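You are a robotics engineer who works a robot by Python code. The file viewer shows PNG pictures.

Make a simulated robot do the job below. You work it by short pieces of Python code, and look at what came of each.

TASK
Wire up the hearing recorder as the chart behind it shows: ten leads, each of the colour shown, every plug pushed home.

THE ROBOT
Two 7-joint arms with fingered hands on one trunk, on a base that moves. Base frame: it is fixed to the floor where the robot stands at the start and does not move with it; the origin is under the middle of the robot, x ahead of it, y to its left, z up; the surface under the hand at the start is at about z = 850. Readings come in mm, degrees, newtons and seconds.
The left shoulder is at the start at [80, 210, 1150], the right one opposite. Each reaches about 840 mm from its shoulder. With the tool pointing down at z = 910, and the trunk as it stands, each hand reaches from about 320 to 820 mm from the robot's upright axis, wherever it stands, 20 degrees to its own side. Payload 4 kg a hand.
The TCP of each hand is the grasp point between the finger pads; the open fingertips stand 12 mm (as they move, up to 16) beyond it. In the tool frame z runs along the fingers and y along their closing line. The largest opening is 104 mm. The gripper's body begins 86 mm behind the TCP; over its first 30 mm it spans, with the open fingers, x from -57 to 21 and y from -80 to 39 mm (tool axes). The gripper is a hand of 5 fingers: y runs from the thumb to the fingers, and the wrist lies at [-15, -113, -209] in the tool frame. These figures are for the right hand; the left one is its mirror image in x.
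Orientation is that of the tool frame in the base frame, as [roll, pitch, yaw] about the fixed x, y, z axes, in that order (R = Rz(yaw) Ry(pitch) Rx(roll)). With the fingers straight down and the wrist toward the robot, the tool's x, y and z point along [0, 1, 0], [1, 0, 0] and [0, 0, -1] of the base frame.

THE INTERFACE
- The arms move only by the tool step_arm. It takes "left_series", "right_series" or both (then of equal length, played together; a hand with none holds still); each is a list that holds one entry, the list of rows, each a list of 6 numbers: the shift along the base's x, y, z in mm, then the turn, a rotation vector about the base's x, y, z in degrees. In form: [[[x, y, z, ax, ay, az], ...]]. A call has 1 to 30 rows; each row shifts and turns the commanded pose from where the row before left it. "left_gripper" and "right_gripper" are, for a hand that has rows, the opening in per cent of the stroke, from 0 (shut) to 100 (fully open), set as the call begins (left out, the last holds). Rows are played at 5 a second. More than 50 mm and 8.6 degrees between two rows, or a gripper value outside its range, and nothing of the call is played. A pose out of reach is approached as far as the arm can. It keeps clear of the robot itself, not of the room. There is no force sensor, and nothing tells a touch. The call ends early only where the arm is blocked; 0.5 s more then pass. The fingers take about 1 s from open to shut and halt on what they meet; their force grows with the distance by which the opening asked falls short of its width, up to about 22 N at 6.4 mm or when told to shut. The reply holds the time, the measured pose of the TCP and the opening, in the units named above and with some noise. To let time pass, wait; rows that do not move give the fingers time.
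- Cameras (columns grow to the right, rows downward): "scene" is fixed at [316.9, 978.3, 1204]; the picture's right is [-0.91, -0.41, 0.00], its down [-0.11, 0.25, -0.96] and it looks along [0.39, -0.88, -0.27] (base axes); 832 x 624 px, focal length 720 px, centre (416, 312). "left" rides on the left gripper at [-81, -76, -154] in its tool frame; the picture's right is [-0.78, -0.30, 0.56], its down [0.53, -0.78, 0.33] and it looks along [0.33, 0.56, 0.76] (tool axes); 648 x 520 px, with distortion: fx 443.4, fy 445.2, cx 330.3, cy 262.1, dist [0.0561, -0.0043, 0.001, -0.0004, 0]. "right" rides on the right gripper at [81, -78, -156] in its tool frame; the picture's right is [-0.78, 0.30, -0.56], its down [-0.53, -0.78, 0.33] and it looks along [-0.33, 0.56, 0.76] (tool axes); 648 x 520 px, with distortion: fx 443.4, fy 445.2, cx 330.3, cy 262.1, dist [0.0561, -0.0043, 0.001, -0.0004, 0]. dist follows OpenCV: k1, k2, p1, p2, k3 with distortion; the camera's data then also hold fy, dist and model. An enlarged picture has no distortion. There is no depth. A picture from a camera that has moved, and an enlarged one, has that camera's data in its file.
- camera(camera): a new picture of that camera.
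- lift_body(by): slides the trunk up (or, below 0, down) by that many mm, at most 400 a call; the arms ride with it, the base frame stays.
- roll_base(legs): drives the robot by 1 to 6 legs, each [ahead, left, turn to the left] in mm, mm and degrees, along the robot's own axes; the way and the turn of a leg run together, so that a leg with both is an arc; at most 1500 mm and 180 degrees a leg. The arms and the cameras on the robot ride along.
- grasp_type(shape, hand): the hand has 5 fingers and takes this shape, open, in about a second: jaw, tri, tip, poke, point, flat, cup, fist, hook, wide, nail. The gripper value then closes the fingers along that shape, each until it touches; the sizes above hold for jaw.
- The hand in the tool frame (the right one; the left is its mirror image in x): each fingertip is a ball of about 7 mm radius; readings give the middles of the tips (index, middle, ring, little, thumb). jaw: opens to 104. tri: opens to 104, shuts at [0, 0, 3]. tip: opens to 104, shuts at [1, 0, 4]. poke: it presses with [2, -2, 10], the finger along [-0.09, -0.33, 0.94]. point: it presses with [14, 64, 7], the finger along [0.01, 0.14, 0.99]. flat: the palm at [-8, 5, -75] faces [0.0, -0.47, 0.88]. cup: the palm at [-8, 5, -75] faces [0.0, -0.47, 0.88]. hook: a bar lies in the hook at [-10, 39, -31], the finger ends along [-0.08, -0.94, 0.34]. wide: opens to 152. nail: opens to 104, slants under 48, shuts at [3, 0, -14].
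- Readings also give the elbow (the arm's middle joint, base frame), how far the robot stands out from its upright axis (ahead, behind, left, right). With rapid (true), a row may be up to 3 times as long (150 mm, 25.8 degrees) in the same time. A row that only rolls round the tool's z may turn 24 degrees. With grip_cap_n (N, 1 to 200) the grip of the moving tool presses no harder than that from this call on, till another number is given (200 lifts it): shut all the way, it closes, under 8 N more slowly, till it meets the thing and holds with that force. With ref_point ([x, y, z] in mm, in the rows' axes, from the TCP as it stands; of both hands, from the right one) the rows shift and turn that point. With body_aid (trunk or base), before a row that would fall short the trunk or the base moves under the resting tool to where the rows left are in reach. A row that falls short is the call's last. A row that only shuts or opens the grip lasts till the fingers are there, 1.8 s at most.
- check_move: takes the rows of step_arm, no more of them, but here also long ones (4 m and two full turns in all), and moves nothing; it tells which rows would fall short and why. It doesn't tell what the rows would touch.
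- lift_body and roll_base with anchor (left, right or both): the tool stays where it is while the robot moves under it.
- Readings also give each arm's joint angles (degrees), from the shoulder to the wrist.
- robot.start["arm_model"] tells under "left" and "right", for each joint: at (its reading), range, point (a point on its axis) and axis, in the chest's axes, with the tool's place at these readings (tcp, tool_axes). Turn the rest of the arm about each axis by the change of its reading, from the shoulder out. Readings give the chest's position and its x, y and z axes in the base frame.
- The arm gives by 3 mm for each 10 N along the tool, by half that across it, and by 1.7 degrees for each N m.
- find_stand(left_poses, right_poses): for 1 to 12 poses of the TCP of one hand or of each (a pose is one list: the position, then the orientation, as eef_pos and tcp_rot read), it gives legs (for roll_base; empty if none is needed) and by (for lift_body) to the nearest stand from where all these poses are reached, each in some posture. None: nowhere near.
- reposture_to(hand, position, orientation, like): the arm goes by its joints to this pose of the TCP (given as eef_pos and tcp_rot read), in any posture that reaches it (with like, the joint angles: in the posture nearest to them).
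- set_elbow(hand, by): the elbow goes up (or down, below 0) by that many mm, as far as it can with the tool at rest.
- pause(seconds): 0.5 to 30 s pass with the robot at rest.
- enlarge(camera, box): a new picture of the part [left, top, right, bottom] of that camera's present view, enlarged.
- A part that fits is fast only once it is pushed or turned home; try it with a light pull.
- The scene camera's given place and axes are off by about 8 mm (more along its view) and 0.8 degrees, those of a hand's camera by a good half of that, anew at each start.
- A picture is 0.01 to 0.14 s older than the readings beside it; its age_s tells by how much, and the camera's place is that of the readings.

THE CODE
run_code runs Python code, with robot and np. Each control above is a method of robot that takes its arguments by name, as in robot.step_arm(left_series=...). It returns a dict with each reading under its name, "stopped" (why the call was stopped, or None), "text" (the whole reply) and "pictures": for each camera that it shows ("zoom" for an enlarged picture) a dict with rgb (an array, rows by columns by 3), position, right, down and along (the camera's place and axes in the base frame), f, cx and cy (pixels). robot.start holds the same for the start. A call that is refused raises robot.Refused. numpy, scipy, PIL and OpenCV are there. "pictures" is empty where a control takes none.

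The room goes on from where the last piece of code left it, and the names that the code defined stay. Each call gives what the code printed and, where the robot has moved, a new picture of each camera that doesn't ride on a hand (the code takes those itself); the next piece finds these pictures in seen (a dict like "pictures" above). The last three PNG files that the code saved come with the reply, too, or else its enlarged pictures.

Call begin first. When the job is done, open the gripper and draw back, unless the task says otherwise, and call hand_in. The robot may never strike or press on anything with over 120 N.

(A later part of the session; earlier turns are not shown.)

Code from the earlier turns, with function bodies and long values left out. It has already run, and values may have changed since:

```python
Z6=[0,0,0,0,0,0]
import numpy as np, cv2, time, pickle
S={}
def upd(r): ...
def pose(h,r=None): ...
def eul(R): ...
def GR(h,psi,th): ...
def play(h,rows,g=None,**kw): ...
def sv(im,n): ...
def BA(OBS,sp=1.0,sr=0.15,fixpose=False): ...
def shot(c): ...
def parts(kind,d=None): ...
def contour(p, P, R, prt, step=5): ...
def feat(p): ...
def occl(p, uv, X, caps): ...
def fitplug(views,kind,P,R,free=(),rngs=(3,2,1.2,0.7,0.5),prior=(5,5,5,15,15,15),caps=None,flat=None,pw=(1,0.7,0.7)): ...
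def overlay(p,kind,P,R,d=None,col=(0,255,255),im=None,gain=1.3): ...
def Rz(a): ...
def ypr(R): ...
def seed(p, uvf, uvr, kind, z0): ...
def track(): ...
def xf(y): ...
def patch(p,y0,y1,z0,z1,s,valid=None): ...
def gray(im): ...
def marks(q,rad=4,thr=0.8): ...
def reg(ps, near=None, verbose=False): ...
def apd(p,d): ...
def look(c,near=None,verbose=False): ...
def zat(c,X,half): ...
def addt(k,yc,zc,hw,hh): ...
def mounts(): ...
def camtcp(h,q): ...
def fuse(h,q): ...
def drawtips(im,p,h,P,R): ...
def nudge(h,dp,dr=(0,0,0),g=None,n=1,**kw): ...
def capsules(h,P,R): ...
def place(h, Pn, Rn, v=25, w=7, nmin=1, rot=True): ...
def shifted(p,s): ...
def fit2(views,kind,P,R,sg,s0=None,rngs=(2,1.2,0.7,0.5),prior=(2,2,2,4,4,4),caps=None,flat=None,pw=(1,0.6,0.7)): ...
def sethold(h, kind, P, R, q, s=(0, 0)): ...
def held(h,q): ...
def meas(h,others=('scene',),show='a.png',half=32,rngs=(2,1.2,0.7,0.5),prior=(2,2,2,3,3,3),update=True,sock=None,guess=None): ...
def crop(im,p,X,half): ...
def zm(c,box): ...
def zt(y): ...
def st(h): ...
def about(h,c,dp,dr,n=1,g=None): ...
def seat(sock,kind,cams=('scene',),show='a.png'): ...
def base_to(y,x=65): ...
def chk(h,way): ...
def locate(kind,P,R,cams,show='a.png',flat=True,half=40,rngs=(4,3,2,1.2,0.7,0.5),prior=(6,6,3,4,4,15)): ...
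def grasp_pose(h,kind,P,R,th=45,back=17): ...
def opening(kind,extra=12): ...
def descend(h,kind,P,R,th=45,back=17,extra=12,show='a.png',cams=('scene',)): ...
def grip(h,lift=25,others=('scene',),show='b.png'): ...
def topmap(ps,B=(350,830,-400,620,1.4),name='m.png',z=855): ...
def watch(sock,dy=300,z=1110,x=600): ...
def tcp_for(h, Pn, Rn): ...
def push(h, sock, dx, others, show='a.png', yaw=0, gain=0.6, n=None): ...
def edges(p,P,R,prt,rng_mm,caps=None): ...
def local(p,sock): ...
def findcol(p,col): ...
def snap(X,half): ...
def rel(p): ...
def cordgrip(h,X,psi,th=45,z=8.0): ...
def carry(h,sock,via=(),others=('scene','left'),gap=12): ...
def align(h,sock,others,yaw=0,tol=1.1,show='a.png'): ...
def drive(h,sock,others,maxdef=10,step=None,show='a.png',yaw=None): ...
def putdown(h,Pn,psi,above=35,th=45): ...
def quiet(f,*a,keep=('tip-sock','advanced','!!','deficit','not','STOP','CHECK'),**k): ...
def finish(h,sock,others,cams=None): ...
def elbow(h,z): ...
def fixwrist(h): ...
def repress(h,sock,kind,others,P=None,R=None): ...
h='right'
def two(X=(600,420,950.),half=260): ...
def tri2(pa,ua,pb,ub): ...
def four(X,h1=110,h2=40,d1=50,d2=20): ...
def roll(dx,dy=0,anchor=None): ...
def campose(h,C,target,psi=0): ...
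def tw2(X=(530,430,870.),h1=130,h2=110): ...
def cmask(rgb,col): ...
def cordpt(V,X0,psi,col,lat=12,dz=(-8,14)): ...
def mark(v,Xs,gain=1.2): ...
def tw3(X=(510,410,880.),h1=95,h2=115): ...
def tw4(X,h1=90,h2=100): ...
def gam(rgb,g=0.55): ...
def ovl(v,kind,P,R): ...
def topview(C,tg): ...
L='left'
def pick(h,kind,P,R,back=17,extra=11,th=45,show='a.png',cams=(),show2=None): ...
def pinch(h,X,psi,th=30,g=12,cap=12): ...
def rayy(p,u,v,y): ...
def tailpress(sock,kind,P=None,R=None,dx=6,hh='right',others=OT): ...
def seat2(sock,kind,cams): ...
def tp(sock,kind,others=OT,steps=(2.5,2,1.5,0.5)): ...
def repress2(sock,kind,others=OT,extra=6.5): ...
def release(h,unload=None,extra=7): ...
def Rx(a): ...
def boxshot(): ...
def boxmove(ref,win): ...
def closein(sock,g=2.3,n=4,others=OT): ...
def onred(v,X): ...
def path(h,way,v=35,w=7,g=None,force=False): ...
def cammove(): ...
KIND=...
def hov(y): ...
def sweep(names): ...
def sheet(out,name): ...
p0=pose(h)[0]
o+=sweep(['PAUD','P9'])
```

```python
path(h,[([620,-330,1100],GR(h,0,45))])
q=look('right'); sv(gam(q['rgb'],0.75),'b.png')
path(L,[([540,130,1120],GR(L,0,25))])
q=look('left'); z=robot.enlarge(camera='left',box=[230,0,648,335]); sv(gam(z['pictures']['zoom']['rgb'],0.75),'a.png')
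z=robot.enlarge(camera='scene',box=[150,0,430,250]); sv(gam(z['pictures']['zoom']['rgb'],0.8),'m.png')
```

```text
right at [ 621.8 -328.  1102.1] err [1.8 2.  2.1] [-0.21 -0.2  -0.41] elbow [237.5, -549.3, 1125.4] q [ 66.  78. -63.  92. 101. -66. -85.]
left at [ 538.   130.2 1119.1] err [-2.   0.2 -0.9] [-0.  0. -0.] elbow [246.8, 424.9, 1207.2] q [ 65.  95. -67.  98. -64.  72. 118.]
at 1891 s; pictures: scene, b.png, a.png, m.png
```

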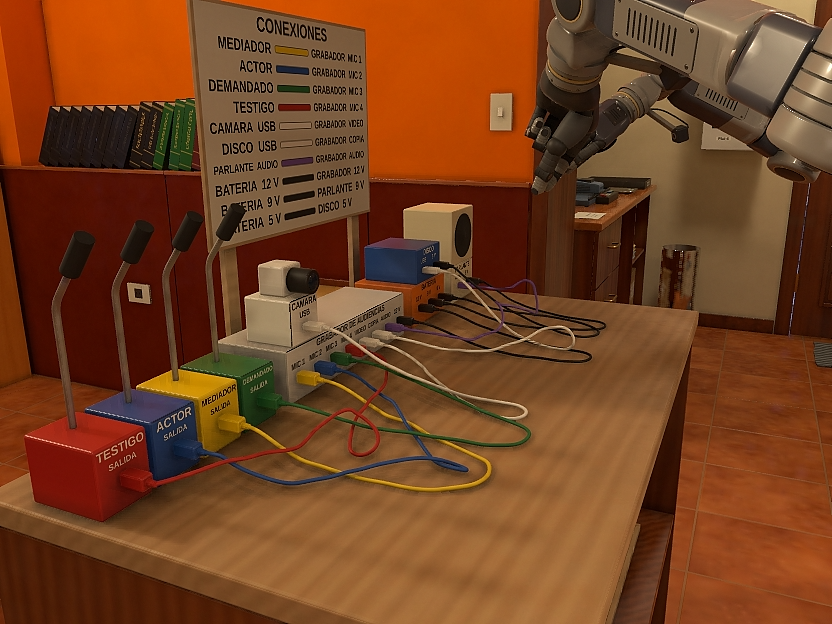

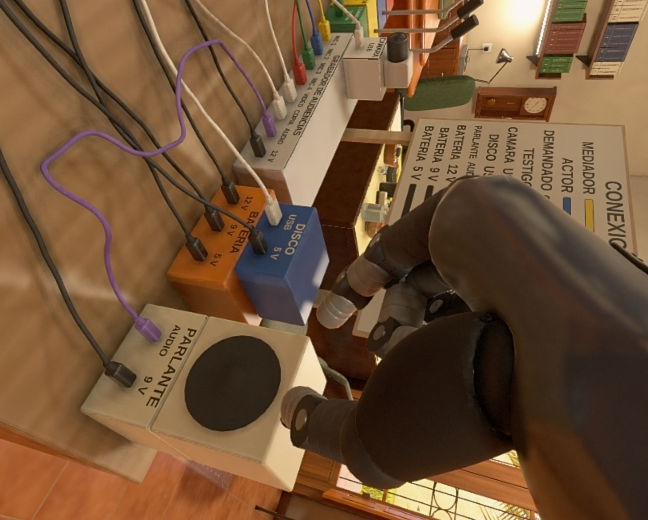

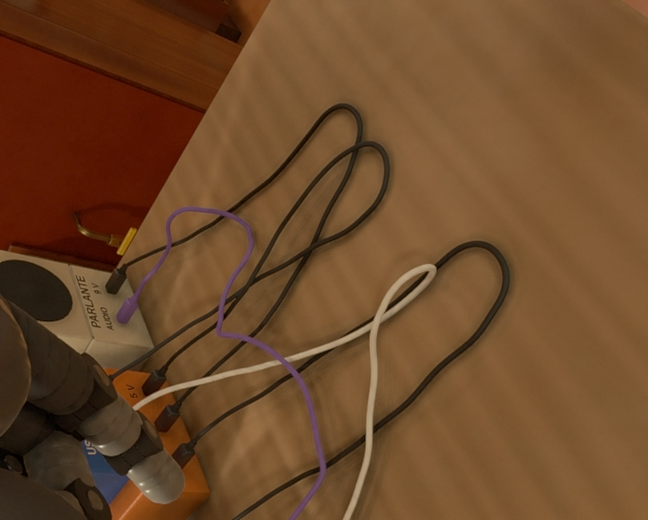

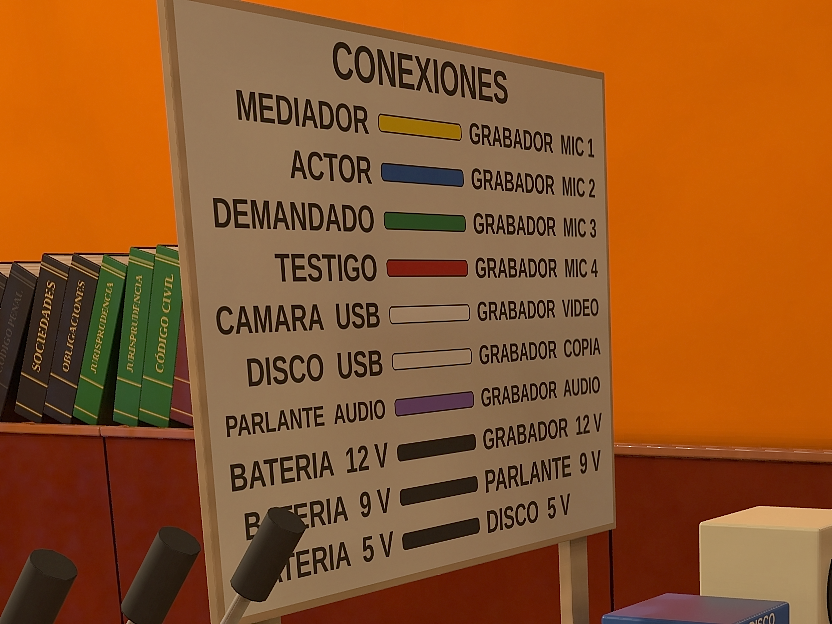

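```python
play(h,[Z6]*5,g=100); play(L,[Z6]*5,g=100)
base_to(-70,-220)
upd(robot.pause(seconds=3))
print(pose(h)[0],pose(L)[0],S['right_gripper_width'],S['left_gripper_width'])
z=robot.enlarge(camera='scene',box=[10,190,630,540]); sv(gam(z['pictures']['zoom']['rgb'],0.8),'a.png')
for n in KIND:
    e,a=seat2(n,KIND[n],('scene',)); print(n,round(-e[0],1),end='; ')
```

```text
base [-179.6, -69.0, -0.4] stopped in leg 1: the robot was blocked (the scanner: something stands in the base's way); the commanded pose is now the measured one
[ 389.2 -328.7 1101. ] [ 307.4  128.1 1118.6] 100.3 104.0
TES 0.3; ACT 0.3; MED 0.2; DEM 0.0; MIC1 0.3; MIC2 0.4; MIC3 0.4; MIC4 0.4; VIDEO 0.9; COPIA 0.8; AUDIO 0.3; G12 0.7; B12 0.4; B9 0.4; B5 0.4; PAUD 0.3; P9 0.6; CAM 0.4; DUSB 0.4; D5 0.3;
at 1905 s; pictures: scene, a.png
```

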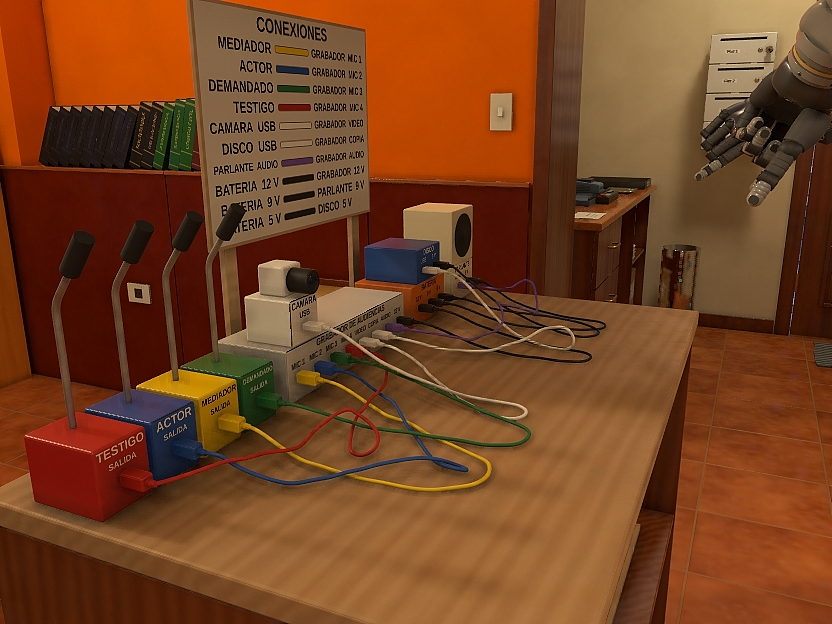

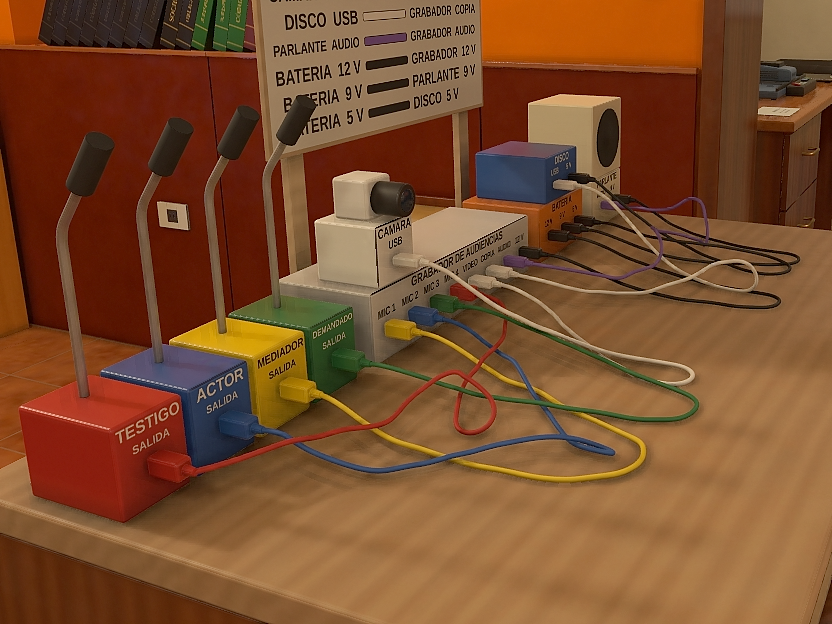

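```python
base_to(-70,-120)
print(pose(h)[0],pose(L)[0],S['stopped'])
```

```text
base [-117.0, -68.2, 0.2] None
[ 450.8 -326.4 1100.7] [ 364.5  129.6 1118.9] None
at 1906 s; pictures: scene
```

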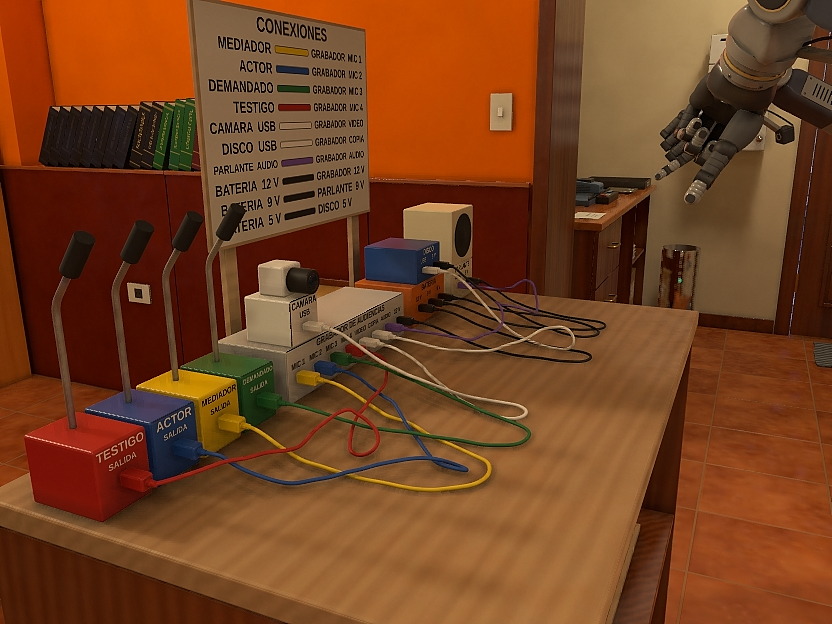

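```python
r = robot.camera(camera="scene")
from PIL import Image
im = r["pictures"]["scene"]["rgb"]
Image.fromarray(np.asarray(im).astype(np.uint8)).save("final_scene.png")
print(r["text"][:1500])
```

```text
taken
at 1906 s; pictures: final_scene.png
```

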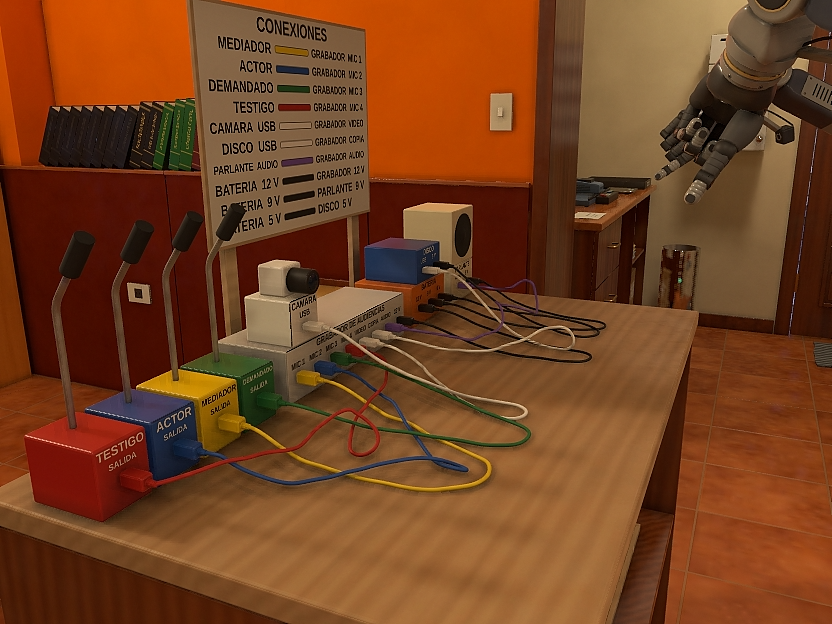

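Request:
hand_in()

```text
Handed in.
```

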